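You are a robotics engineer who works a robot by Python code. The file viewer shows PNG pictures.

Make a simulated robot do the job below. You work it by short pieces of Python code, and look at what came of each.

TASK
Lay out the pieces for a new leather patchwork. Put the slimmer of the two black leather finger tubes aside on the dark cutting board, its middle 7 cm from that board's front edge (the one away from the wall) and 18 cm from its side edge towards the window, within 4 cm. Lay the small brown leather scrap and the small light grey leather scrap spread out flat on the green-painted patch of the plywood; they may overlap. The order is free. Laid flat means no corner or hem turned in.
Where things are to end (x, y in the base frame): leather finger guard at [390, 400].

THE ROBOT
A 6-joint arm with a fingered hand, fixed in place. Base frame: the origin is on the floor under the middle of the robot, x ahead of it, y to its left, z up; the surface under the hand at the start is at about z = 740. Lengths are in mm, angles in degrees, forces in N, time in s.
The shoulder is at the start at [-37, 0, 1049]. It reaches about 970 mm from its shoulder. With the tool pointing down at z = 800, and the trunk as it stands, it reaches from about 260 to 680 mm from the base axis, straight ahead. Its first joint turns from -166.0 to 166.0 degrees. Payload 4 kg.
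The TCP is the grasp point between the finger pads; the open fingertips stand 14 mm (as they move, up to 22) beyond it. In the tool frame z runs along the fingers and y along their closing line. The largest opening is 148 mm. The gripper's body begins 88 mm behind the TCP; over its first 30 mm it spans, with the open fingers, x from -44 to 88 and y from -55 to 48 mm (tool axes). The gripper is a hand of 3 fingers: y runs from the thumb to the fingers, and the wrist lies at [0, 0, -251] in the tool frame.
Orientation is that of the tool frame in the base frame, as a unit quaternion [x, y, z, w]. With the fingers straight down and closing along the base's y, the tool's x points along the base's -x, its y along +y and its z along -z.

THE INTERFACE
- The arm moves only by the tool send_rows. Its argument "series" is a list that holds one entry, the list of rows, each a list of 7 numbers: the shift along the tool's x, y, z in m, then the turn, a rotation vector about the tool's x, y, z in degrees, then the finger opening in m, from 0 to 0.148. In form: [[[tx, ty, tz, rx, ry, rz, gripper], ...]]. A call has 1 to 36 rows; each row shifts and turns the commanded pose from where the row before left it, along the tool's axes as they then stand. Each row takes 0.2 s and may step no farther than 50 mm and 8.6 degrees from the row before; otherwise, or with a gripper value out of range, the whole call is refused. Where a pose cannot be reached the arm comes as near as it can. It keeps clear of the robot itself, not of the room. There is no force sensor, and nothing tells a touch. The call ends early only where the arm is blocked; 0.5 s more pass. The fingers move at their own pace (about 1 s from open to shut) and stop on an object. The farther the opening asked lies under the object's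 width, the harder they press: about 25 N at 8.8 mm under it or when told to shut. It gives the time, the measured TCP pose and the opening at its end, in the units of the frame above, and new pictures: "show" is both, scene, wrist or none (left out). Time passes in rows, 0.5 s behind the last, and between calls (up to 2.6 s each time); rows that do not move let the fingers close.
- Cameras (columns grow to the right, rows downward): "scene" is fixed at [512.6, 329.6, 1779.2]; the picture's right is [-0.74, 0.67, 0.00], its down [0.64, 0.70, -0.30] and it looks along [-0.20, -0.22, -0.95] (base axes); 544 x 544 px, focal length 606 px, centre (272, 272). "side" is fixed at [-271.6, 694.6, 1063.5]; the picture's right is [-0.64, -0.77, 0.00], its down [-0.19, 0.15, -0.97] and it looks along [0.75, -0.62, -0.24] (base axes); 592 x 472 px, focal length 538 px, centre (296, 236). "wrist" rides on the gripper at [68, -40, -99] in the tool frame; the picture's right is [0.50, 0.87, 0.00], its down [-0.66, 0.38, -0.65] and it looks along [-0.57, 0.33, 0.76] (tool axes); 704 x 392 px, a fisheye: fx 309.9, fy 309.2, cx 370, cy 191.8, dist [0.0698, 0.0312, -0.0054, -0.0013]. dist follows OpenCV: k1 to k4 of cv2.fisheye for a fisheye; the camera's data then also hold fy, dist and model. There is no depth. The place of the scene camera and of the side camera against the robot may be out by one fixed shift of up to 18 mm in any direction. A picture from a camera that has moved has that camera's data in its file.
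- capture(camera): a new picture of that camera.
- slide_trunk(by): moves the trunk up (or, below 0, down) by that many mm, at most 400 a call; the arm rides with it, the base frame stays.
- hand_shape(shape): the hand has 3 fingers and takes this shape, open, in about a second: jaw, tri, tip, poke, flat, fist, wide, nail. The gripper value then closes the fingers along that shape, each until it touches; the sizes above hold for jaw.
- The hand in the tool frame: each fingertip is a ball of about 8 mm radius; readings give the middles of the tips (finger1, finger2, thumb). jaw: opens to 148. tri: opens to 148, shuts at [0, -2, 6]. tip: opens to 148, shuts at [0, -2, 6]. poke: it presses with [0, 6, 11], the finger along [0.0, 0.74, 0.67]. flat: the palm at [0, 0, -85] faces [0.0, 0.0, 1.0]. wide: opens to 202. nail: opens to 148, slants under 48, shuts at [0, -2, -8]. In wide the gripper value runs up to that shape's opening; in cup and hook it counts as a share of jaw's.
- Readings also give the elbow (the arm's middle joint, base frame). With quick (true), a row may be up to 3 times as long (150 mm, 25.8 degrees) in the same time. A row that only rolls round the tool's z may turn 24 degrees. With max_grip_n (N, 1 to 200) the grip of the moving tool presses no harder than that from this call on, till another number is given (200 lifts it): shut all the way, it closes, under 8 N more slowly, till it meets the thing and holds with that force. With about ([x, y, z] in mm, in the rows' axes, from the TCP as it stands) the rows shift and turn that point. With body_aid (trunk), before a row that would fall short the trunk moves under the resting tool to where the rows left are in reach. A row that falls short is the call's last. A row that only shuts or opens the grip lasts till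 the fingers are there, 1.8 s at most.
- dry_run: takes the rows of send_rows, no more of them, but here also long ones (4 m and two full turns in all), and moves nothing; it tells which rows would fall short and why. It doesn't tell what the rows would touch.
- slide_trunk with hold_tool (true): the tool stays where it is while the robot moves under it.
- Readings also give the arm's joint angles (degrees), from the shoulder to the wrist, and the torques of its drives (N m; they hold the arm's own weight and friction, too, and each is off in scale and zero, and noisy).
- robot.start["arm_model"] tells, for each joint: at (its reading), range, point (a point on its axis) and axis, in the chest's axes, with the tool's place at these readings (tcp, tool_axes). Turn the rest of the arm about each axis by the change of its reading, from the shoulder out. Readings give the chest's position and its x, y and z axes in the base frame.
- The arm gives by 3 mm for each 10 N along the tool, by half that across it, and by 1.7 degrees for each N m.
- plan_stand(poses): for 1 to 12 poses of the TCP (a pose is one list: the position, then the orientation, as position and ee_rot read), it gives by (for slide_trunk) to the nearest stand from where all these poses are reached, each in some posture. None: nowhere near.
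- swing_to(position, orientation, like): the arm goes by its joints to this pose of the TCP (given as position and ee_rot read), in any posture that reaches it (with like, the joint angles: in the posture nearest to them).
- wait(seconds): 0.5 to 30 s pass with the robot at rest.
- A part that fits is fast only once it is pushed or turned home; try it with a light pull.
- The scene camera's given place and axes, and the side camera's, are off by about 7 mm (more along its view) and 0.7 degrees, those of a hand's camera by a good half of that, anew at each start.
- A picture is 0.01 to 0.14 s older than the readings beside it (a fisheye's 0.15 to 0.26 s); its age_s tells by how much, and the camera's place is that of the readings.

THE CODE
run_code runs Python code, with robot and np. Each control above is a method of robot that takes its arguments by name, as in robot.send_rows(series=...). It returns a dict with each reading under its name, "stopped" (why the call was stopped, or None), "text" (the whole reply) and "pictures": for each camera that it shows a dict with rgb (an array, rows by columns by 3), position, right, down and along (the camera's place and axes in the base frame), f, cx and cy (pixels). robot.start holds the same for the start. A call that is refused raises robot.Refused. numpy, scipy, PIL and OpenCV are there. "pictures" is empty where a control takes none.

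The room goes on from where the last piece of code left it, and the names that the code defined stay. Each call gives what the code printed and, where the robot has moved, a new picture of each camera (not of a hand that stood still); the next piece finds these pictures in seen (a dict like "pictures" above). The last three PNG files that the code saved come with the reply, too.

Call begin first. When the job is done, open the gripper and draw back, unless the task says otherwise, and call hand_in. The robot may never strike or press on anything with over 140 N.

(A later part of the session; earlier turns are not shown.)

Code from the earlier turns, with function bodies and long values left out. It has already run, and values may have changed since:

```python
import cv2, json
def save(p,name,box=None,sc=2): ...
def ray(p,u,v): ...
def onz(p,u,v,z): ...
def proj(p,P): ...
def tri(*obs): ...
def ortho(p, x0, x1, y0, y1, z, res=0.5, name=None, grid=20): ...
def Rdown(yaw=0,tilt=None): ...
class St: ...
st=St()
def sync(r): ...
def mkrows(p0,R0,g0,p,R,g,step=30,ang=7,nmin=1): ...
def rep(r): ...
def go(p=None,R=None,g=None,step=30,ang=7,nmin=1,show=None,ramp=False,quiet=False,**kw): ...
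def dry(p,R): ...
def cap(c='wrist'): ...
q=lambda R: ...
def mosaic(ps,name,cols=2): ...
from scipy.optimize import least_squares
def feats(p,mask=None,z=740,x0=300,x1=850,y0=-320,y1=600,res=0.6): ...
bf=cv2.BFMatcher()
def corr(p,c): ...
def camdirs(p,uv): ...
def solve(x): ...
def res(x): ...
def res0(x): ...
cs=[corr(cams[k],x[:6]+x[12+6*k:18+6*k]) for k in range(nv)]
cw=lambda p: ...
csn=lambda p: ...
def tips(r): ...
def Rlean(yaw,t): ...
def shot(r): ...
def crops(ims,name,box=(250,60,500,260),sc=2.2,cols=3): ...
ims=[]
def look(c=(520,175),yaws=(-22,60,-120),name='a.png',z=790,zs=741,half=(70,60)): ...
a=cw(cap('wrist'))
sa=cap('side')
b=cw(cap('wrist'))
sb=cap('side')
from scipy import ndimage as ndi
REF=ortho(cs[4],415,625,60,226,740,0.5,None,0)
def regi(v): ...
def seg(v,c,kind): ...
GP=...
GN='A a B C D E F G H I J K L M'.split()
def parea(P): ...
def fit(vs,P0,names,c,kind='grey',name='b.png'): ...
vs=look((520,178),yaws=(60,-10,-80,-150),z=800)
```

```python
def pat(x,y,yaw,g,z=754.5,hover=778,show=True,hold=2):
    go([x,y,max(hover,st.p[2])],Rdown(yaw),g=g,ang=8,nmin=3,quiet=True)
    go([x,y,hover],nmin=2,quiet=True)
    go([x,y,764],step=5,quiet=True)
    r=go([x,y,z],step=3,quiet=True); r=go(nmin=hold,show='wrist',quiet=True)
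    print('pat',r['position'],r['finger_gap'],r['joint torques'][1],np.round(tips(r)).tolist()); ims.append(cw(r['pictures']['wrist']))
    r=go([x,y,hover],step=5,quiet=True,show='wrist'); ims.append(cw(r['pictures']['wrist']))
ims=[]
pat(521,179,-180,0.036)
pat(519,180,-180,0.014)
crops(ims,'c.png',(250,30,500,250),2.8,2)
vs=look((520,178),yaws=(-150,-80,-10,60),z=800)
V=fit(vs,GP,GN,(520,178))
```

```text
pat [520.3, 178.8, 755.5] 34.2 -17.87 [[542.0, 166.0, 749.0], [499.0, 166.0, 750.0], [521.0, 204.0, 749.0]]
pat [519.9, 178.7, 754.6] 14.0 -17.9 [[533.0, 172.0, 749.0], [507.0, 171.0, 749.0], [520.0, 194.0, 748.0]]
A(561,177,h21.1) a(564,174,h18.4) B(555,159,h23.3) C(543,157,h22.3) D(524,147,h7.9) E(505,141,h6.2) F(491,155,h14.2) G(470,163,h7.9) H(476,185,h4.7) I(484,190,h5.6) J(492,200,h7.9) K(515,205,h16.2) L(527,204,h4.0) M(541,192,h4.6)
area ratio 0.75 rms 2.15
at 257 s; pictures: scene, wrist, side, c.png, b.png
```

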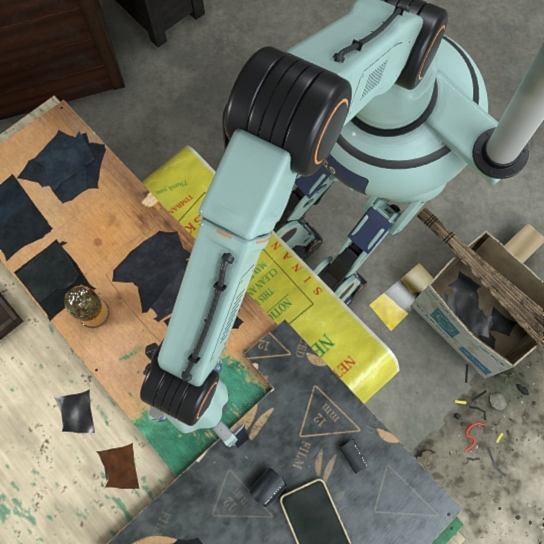

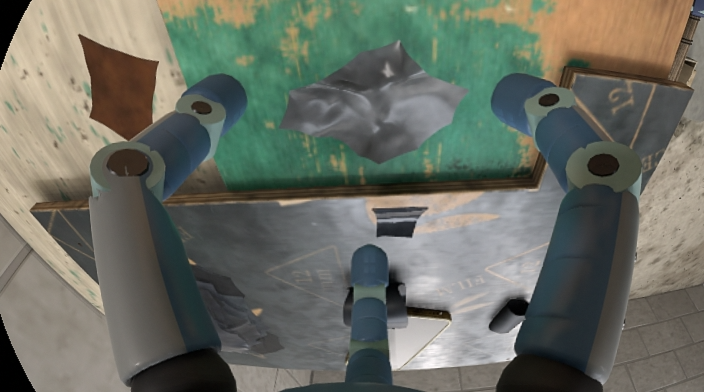

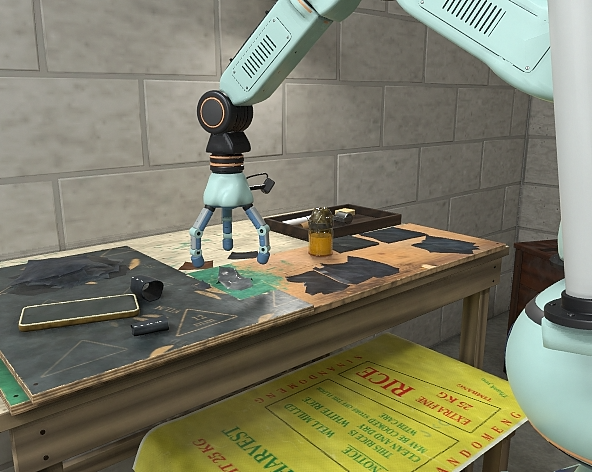

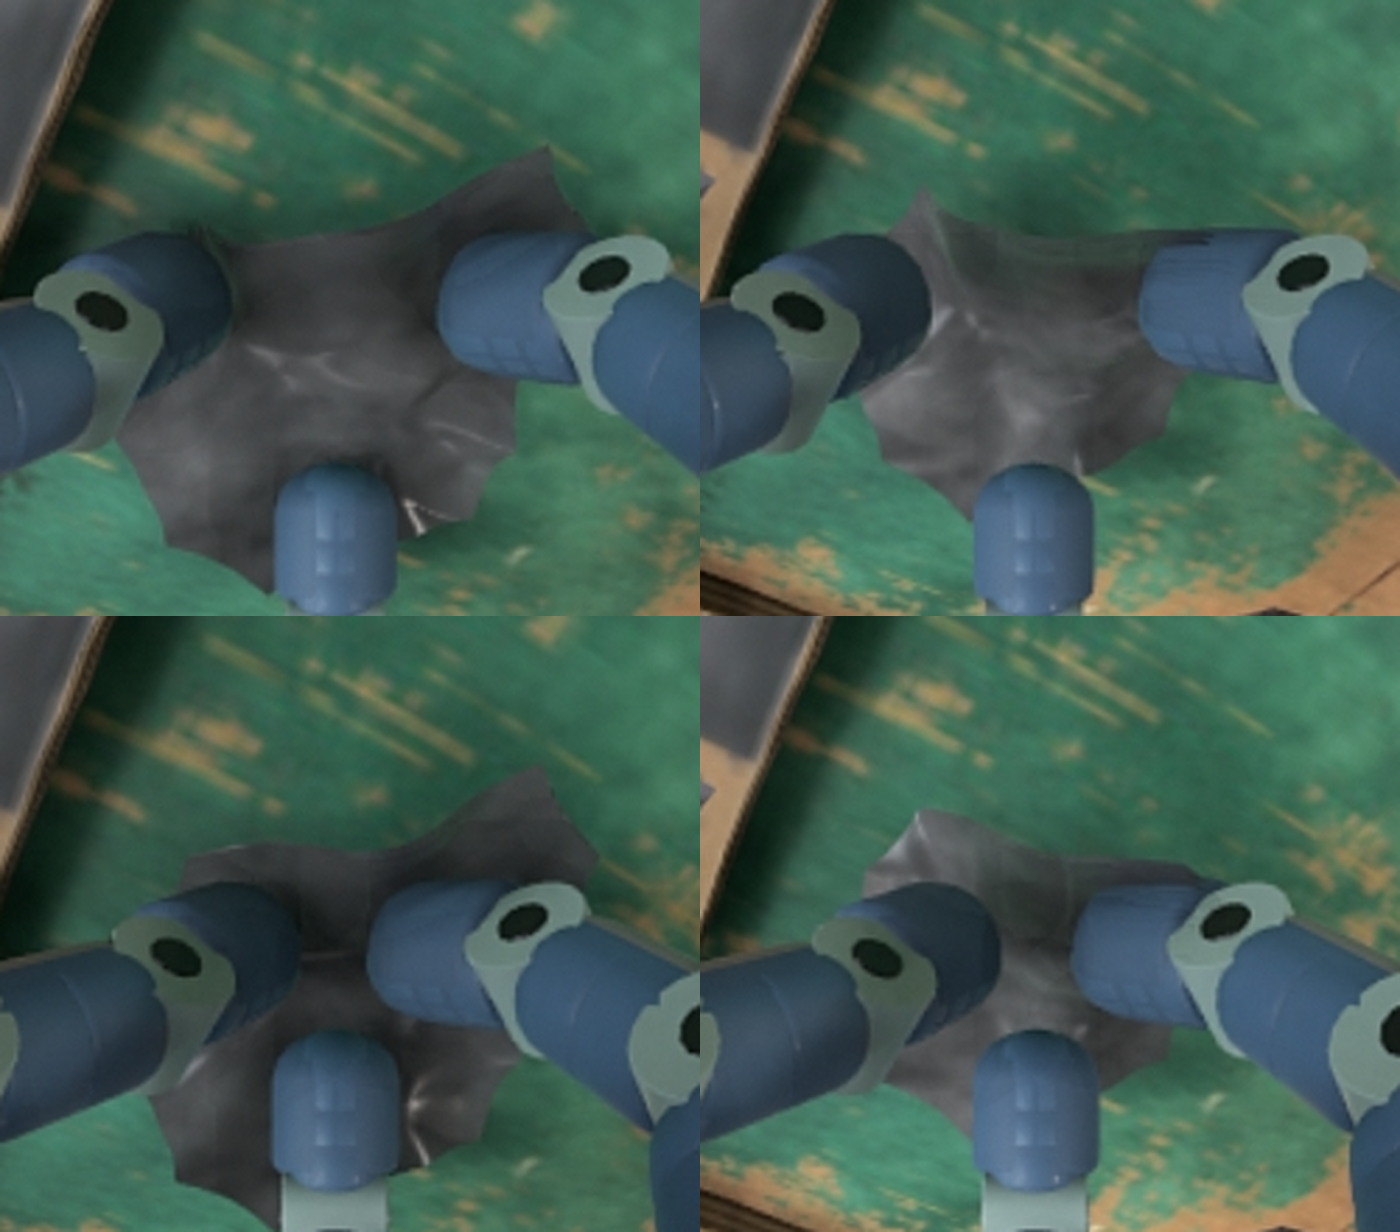

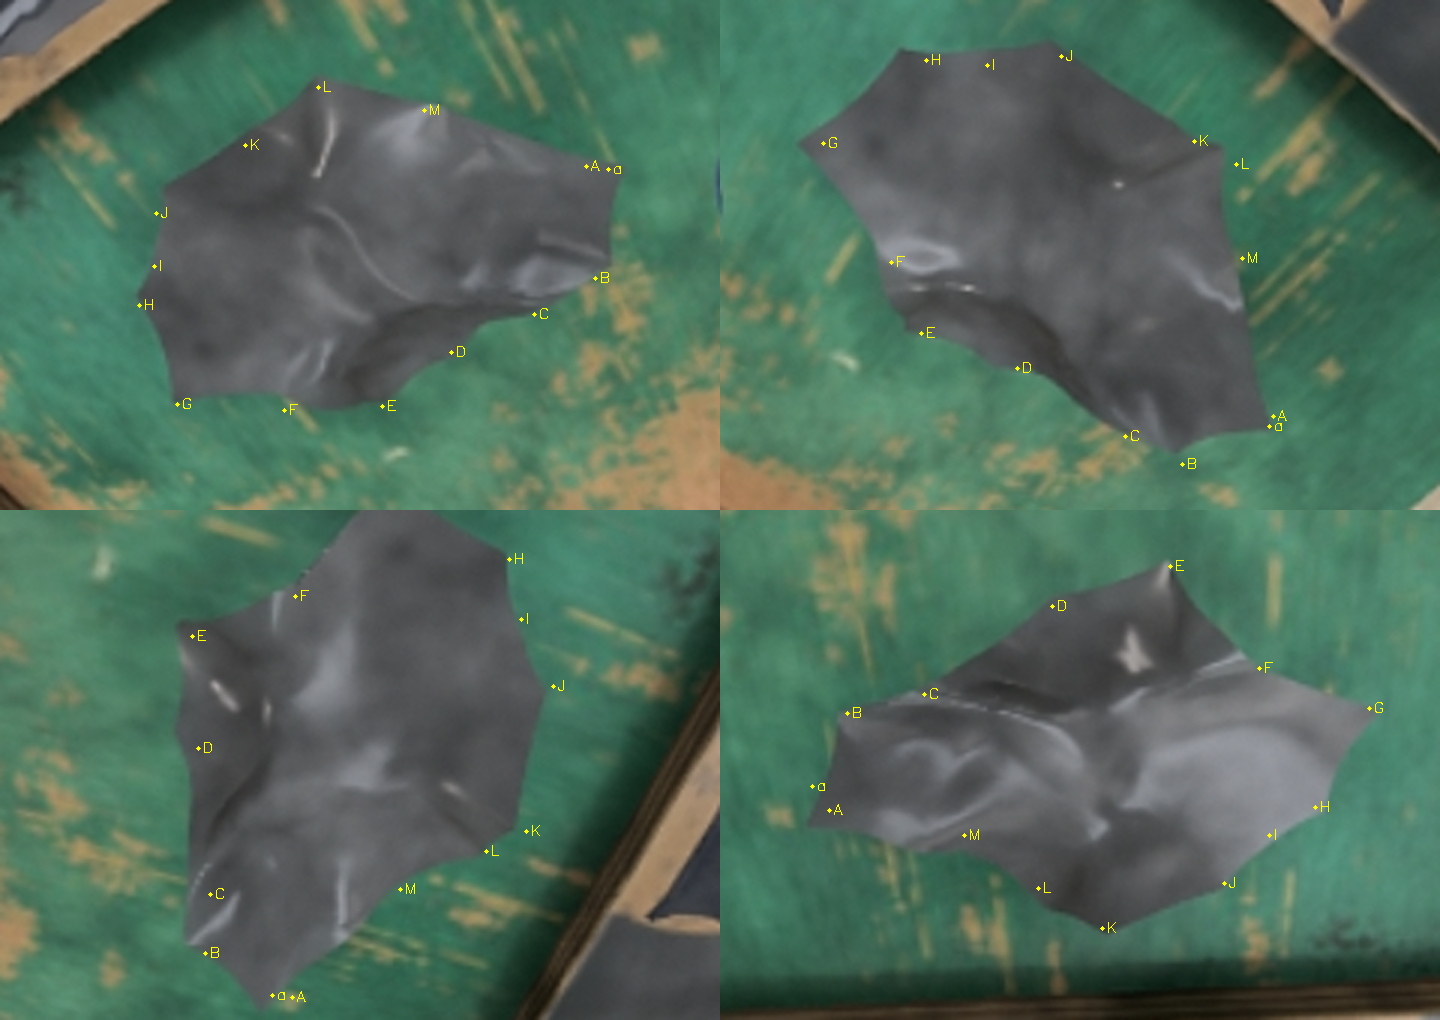

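```python
mosaic([ortho(v,455,585,125,235,742,0.15,None,10) for v in (ims[0],ims[2])],'a.png',2)
crops(vs,'b.png',(265,10,485,200),3.6,2)
```

```text
at 257 s; pictures: a.png, b.png
```

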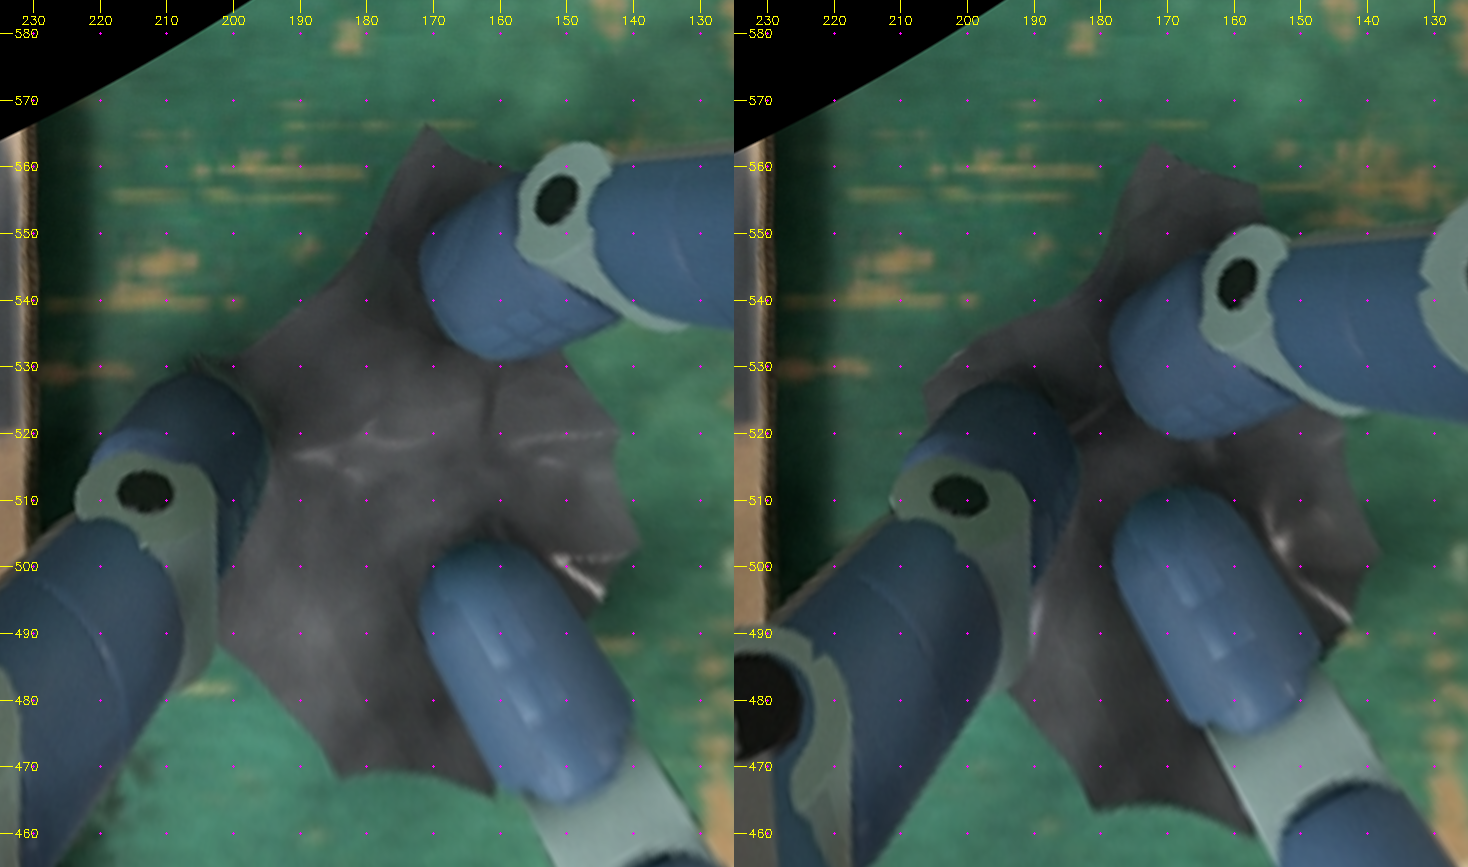

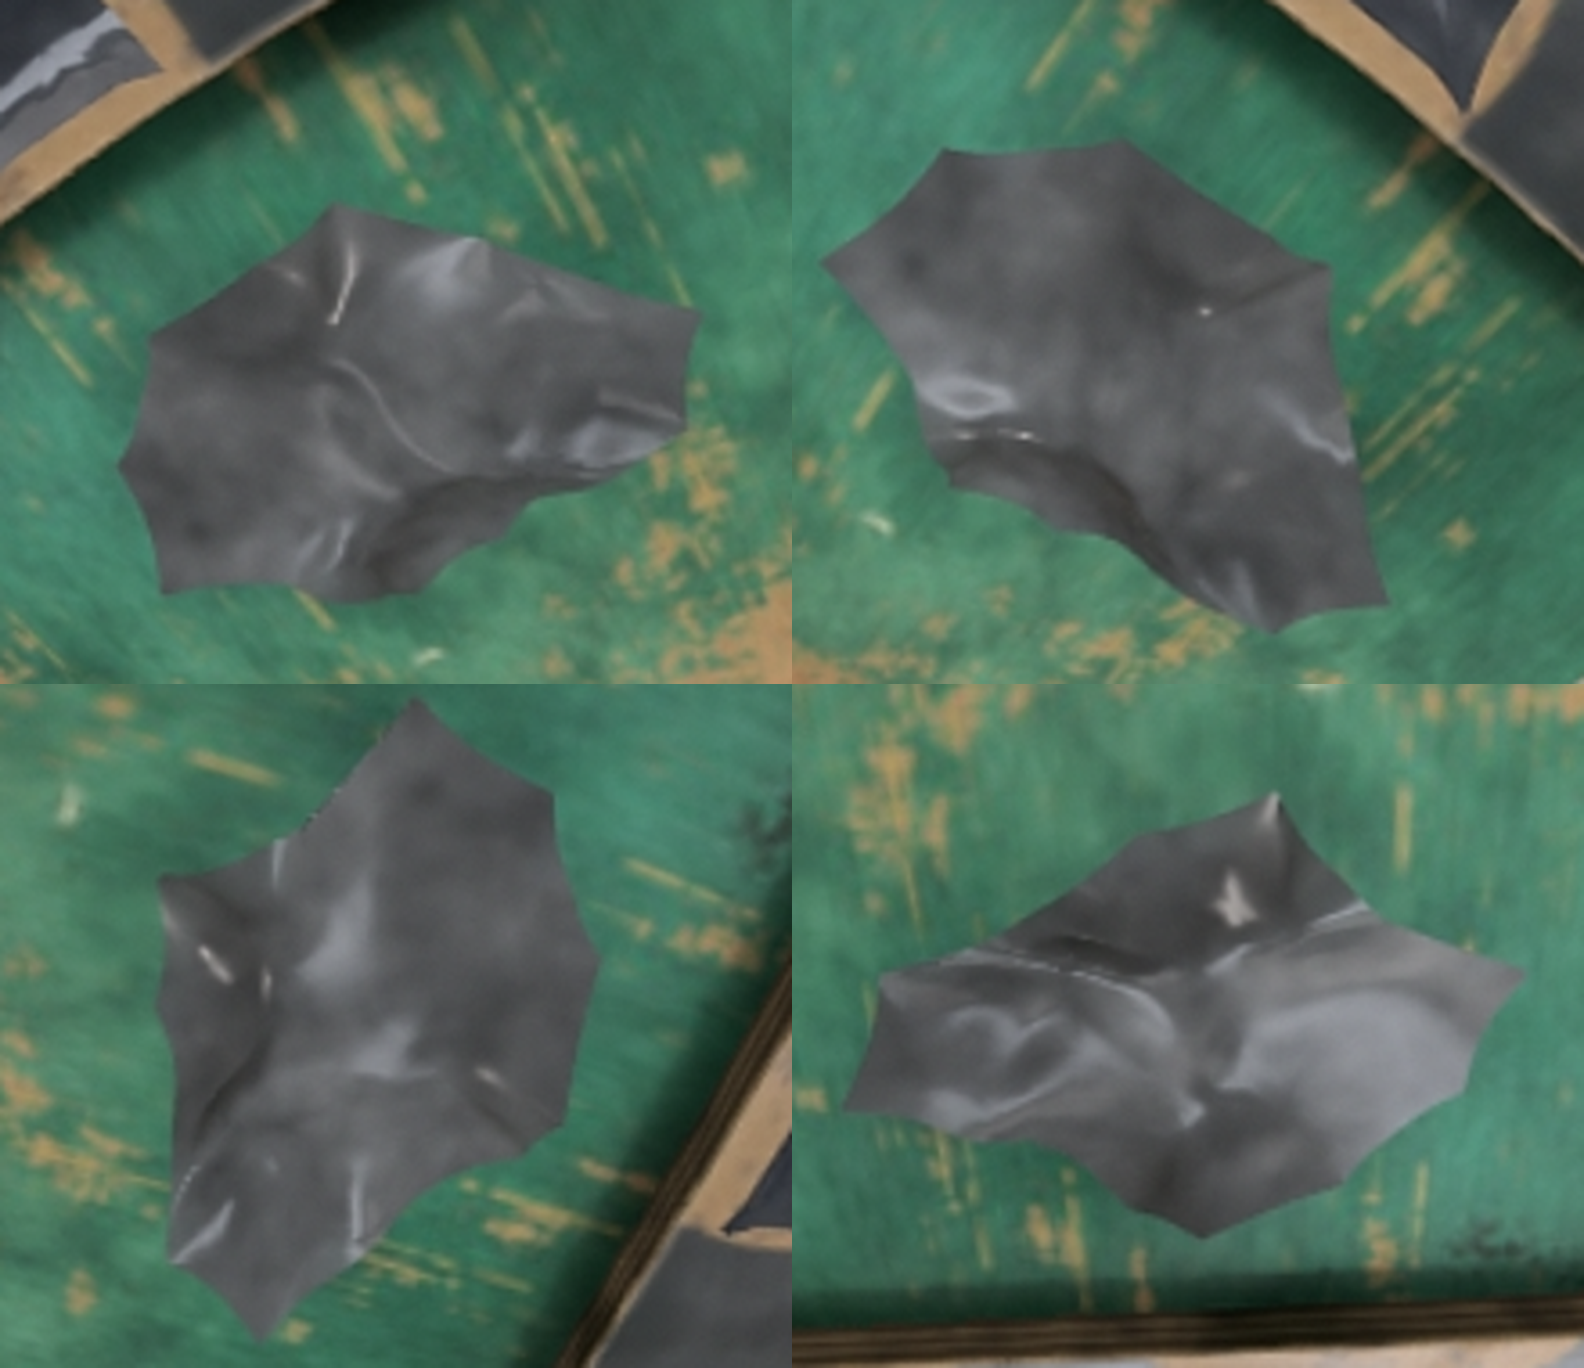

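```python
go([519,176,790],Rdown(-20),g=0.026,ang=8,quiet=True)
go([519,176,785],Rdown(-185),g=0.026,ang=8,quiet=True)
ims=[]
shot(go([519,174,778],nmin=2,show='wrist'))
shot(go([519,174,754.5],step=3,show='wrist'))
robot.wait(seconds=25); ims.append(cw(cap()))
shot(go([519,174,760],step=2,show='wrist'))
shot(go([519,174,766],step=2,show='wrist'))
shot(go([519,174,778],step=3,show='wrist'))
crops(ims,'c.png',(250,30,500,250),2.2,3)
vs=look((520,175),yaws=(-150,-80,-10,60),z=800)
crops(vs,'b.png',(265,10,485,200),3.2,2)
```

```text
t 264.3 pos [519.5, 173.7, 777.5] err [ 0.5 -0.3 -0.5] rerr [-0.22  0.12 -0.04] gap 26.2 stop None
   tq -20.65 -7.21 tip [521.13 194.61 771.21]
t 266.2 pos [519.7, 173.2, 755.3] err [ 0.7 -0.8  0.8] rerr [-0.34  0.01 -0.04] gap 26.6 stop None
   tq -19.69 -6.41 tip [521.35 194.1  748.97]
t 292.0 pos [520.7, 174.6, 759.1] err [ 1.7  0.6 -0.9] rerr [-0.34  0.01 -0.04] gap 24.8 stop None
   tq -20.72 -7.08 tip [522.35 195.5  752.77]
t 292.9 pos [518.4, 174.8, 767.9] err [-0.6  0.8  1.9] rerr [-0.23  0.01 -0.04] gap 26.4 stop None
   tq -20.44 -6.9 tip [520.05 195.71 761.62]
t 294.1 pos [519.8, 172.2, 777.3] err [ 0.8 -1.8 -0.7] rerr [-0.34  0.01 -0.04] gap 26.4 stop None
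   tq -20.04 -7.46 tip [521.45 193.1  770.97]
at 302 s; pictures: scene, wrist, side, c.png, b.png
```

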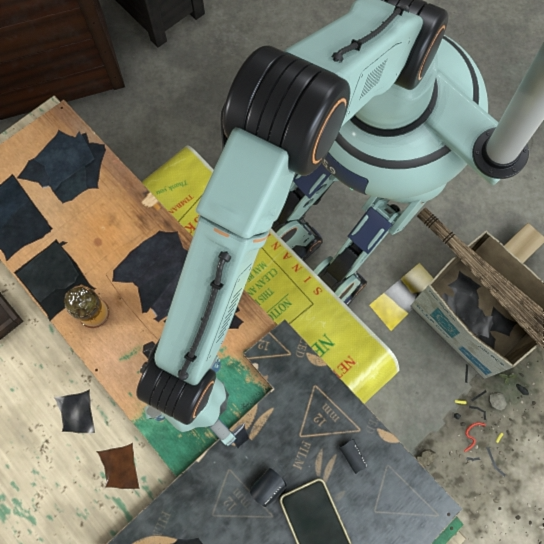

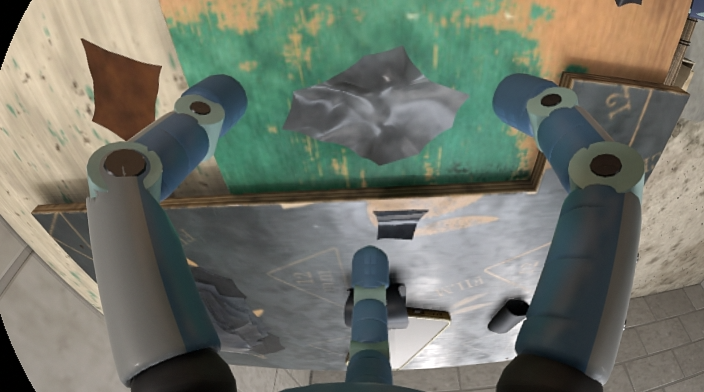

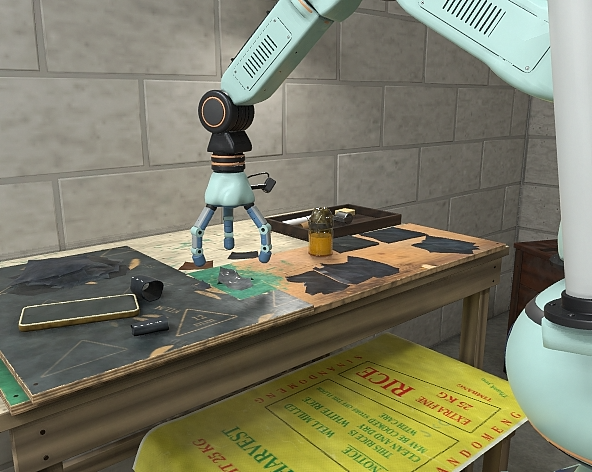

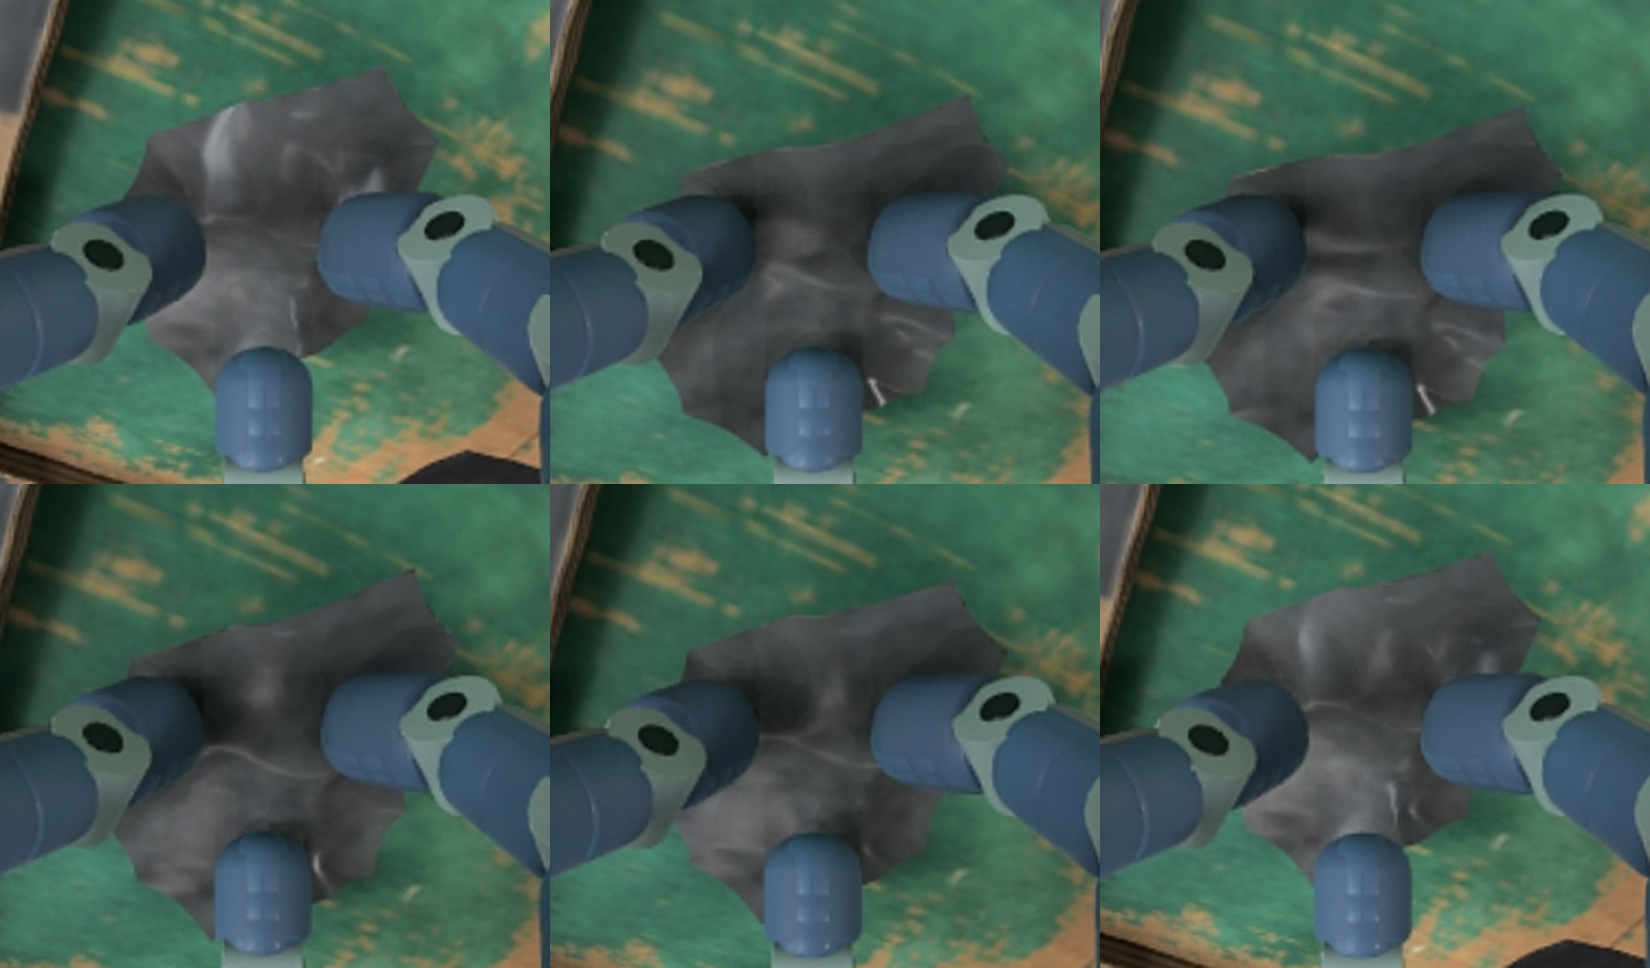

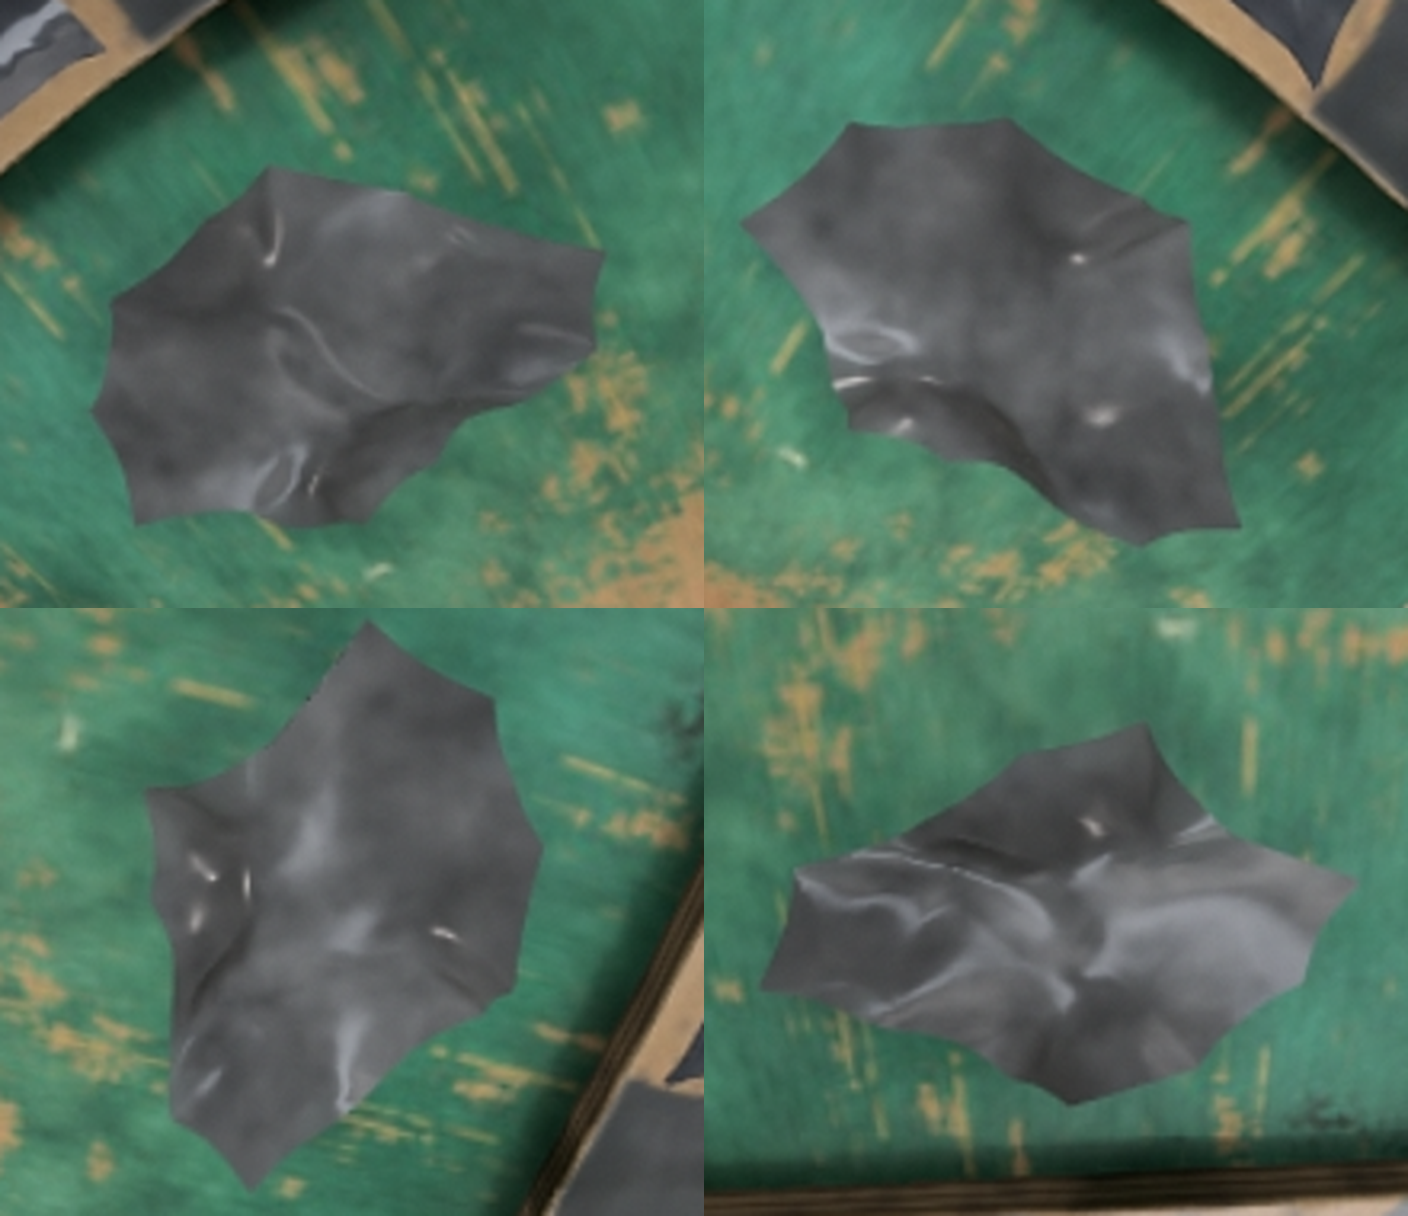

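```python
obs={'L':[(270,167),(1187,221),(516,992),(1071,1106)],'A':[(605,252),(1242,527),(251,1191),(761,990)],'B':[(595,345),(1140,546),(173,1115),(795,870)],
'D':[(440,460),(945,459),(152,895),(1025,752)],'E':[(368,522),(847,428),(146,789),(1145,723)],'G':[(135,524),(741,221),(367,620),(1358,882)],'H':[(92,412),(851,123),(494,700),(1303,982)],'J':[(112,298),(1008,118),(542,850),(1200,1062)]}
def tricorners(vs,obs,box=(265,10,485,200),sc=3.2,reg=True):
    W=int((box[2]-box[0])*sc);H=int((box[3]-box[1])*sc);vr=[regi(v) for v in vs] if reg else vs;out={}
    for n,o in obs.items():
        X,e=tri(*[(vr[(p[0]//W)+2*(p[1]//H)],(p[0]%W)/sc+box[0]-.5,(p[1]%H)/sc+box[1]-.5) for p in o]);out[n]=X;print(n,X-[0,0,740],e)
    return out
C3=tricorners(vs,obs)
for a_,b_ in 'AB BD DE EG GH HJ JL LA AG DL EJ AD BL EL DJ BE GL'.split():
    print(a_+b_,round(np.linalg.norm(C3[a_]-C3[b_]),1),round(np.linalg.norm(GP[GN.index(a_)]-GP[GN.index(b_)]),1),end=' | ')
print([ (regi(v)['position']-v['position']).tolist() for v in vs])
```

```text
L [518.91 207.17   4.81] [6.3, 3.6, 3.8, 6.4]
A [564.15 175.23  19.26] [2.4, 2.0, 2.9, 2.9]
B [557.05 157.43  13.15] [2.5, 2.3, 2.8, 3.0]
D [521.65 142.62   2.04] [2.2, 2.0, 2.9, 2.9]
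E [503.26 137.24   3.47] [2.2, 1.9, 3.3, 3.1]
G [466.48 161.04   6.91] [2.9, 1.5, 4.0, 3.1]
H [471.57 183.42   1.08] [2.7, 1.8, 3.4, 2.8]
J [489.86 200.17   3.43] [3.2, 2.2, 3.0, 2.0]
AB 20.1 19.0 | BD 40.0 45.4 | DE 19.2 20.5 | EG 44.0 46.4 | GH 23.7 24.5 | HJ 24.9 25.7 | JL 29.9 39.0 | LA 57.2 56.6 | AG 99.5 108.5 | DL 64.7 72.2 | EJ 64.4 69.7 | AD 56.3 62.1 | BL 63.2 62.4 | EL 71.7 77.6 | DJ 65.8 75.1 | BE 58.3 64.8 | GL 69.9 78.4 | [[-1.5, 4.0, 0.0], [-3.5, -1.5, 0.0], [-3.0, -4.0, 0.0], [-2.0, 2.5, 0.0]]
at 302 s; pictures: none, as the robot has not moved
```

```python
sift=cv2.SIFT_create(contrastThreshold=0.015)
def plyfeat(v):
    x0,x1,y0,y1,rs=415,625,20,226,0.4
    im=ortho(v,x0,x1,y0,y1,740,rs,None,0);i=im.astype(int);R,G,B=i[...,0],i[...,1],i[...,2]
    m=cv2.erode((((G-R>20)&(G>B))|((R-B>45)&(R>130))|((G-B>18)&(G>100))).astype(np.uint8),np.ones((15,15),np.uint8))
    kp,de=sift.detectAndCompute(cv2.createCLAHE(2.0,(6,6)).apply(im[...,0].copy()),m)
    pts=np.array([k.pt for k in kp]);W=np.stack([x1-pts[:,1]*rs,y1-pts[:,0]*rs,np.full(len(pts),740.)],-1)
    return W,de
RF=[plyfeat(cs[k]) for k in (2,3,4,7)]
def regi(v,verbose=False):
    if v.get('reg'): return v
    W,de=plyfeat(v);A=[];U=[]
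    for Wr,dr in RF:
        for a,b in bf.knnMatch(de,dr,k=2):
            if a.distance<0.8*b.distance and np.linalg.norm(W[a.queryIdx]-Wr[a.trainIdx])<10: A.append(Wr[a.trainIdx]);U.append(W[a.queryIdx])
    A=np.array(A);U=proj(v,np.array(U))
    f=least_squares(lambda c:np.r_[(proj(corr(v,c),A)-U).ravel(),c[:3]/1.5,c[3:]/0.7],np.zeros(6),loss='soft_l1')
    if verbose: print(len(A),f.x,np.median(abs(f.fun)))
    o=corr(v,f.x);o['reg']=True;return o
vs=[regi(v,True) for v in vs]
C3=tricorners(vs,obs)
for a_,b_ in 'AB BD DE EG GH HJ JL LA AG DL EJ AD BL EL DJ BE GL'.split():
    print(a_+b_,round(np.linalg.norm(C3[a_]-C3[b_]),1),round(np.linalg.norm(GP[GN.index(a_)]-GP[GN.index(b_)]),1),end=' | ')
print()
V=fit(vs,GP,GN,(520,175))
```

```text
1365 [ 5.76 -1.29  1.54 -0.02 -2.27  2.53] 0.13810382255888953
1436 [ 4.82  1.12 -0.6   0.04 -2.28  2.86] 0.15028190994702584
1001 [ 4.06 -0.02  0.06  0.03 -2.75  3.04] 0.17205912699289172
573 [ 4.75 -0.91 -1.37 -0.02 -2.43  2.63] 0.18659632113001123
L [524.02 206.18   5.3 ] [6.0, 3.1, 3.0, 6.0]
A [567.25 171.61  19.36] [0.1, 0.2, 0.3, 0.2]
B [559.2  154.22  12.93] [0.3, 0.4, 0.3, 0.2]
D [522.98 141.51   1.37] [0.6, 0.3, 0.4, 0.3]
E [504.24 137.2    2.58] [0.7, 0.4, 0.2, 0.4]
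G [468.87 163.4    6.2 ] [0.1, 0.2, 0.3, 0.1]
H [475.41 185.47   0.86] [0.3, 0.2, 0.2, 0.2]
J [494.71 201.02   3.6 ] [0.2, 0.2, 0.7, 1.0]
AB 20.2 19.0 | BD 40.1 45.4 | DE 19.3 20.5 | EG 44.2 46.4 | GH 23.6 24.5 | HJ 24.9 25.7 | JL 29.8 39.0 | LA 57.1 56.6 | AG 99.6 108.5 | DL 64.8 72.2 | EJ 64.5 69.7 | AD 56.5 62.1 | BL 63.2 62.4 | EL 71.8 77.6 | DJ 65.9 75.1 | BE 58.5 64.8 | GL 69.8 78.4 | 
A(566,171,h20.1) a(561,162,h15.6) B(558,154,h16.3) C(539,152,h10.6) D(522,143,h1.3) E(505,139,h5.3) F(491,155,h10.3) G(470,164,h5.4) H(477,185,h2.4) I(487,193,h3.5) J(495,200,h6.4) K(518,203,h12.2) L(529,203,h0.2) M(549,186,h10.5)
area ratio 0.782 rms 0.93
at 302 s; pictures: b.png
```

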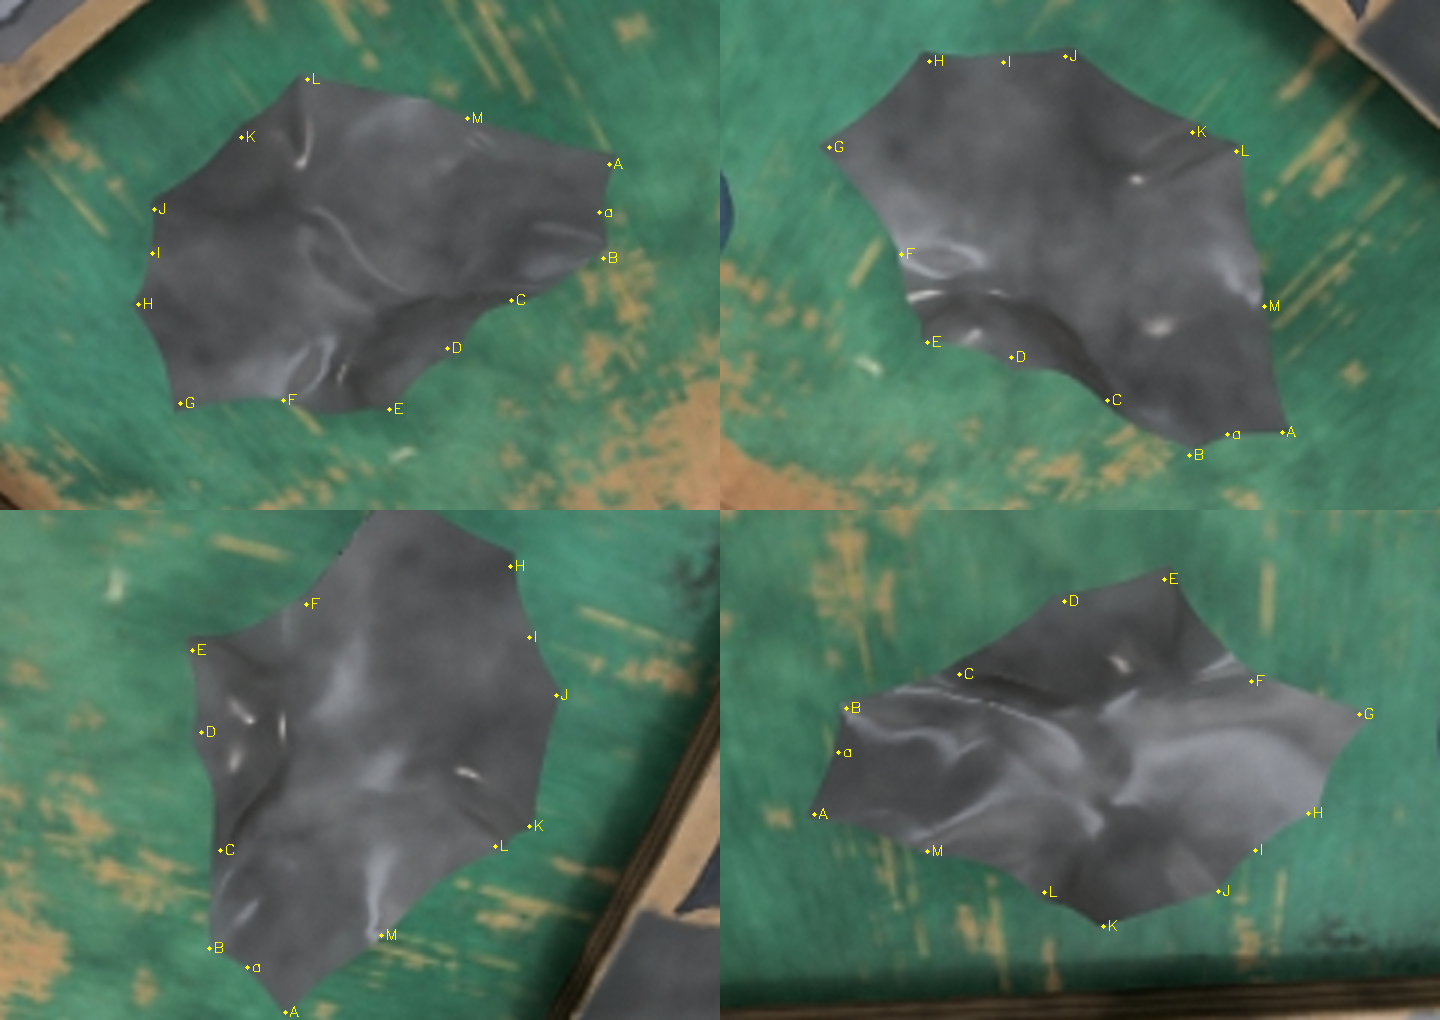

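```python
def look(c=(520,175),yaws=(60,-10,-80,-150),z=800,g=0.11):
    vs=[]
    if abs(getyaw()-yaws[0])>abs(getyaw()-yaws[-1]): yaws=yaws[::-1]
    for y in yaws:
        goy([c[0],c[1],z],y,g=g); vs.append((y,regi(cw(cap()))))
    return [v for y,v in sorted(vs,key=lambda t:t[0])]
def getyaw():
    xx=st.R.apply([-1,0,0]);a=np.degrees(np.arctan2(xx[1],xx[0]));return a-360 if a>105 else a
def goy(p,yaw,g=None,**kw):
    y0=getyaw()
    if abs(yaw-y0)>150: go((st.p+np.array(p))/2,Rdown((yaw+y0)/2),g=g,ang=8,quiet=True)
    return go(p,Rdown(yaw),g=g,ang=8,nmin=3,quiet=True,**kw)
go([520,170,812],quiet=True)
r=robot.hand_shape(shape='poke'); st.g=0.148
goy([531,159,790],-60)
ims=[]
def poke(x,y,z=750,hover=778):
    go([x,y,hover],step=15,quiet=True);go([x,y,760],step=5,quiet=True)
    r=go([x,y,z],step=2.5,quiet=True);r=go(nmin=1,show='wrist',quiet=True);shot(r)
    go([x,y,hover],step=6,quiet=True);ims.append(cw(cap()))
poke(531,159)
poke(517,162)
crops(ims,'c.png',(250,30,500,250),2.6,2)
go([520,170,812],quiet=True)
r=robot.hand_shape(shape='tip'); st.g=0.148
vs=look()
V=fit(vs,GP,GN,(520,175))
```

```text
   tq -14.4 -5.42 tip [532.65 158.79 751.  ]
   tq -14.14 -4.91 tip [518.42 163.11 748.1 ]
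A(558,164,h14.2) a(551,155,h12.3) B(548,147,h12.7) C(528,146,h7.8) D(510,139,h1.2) E(493,137,h5.0) F(482,154,h10.9) G(461,165,h7.0) H(469,185,h2.7) I(480,192,h3.1) J(489,199,h4.8) K(511,199,h15.0) L(523,199,h4.4) M(536,184,h2.4)
area ratio 0.784 rms 0.89
at 329 s; pictures: scene, wrist, side, c.png, b.png
```

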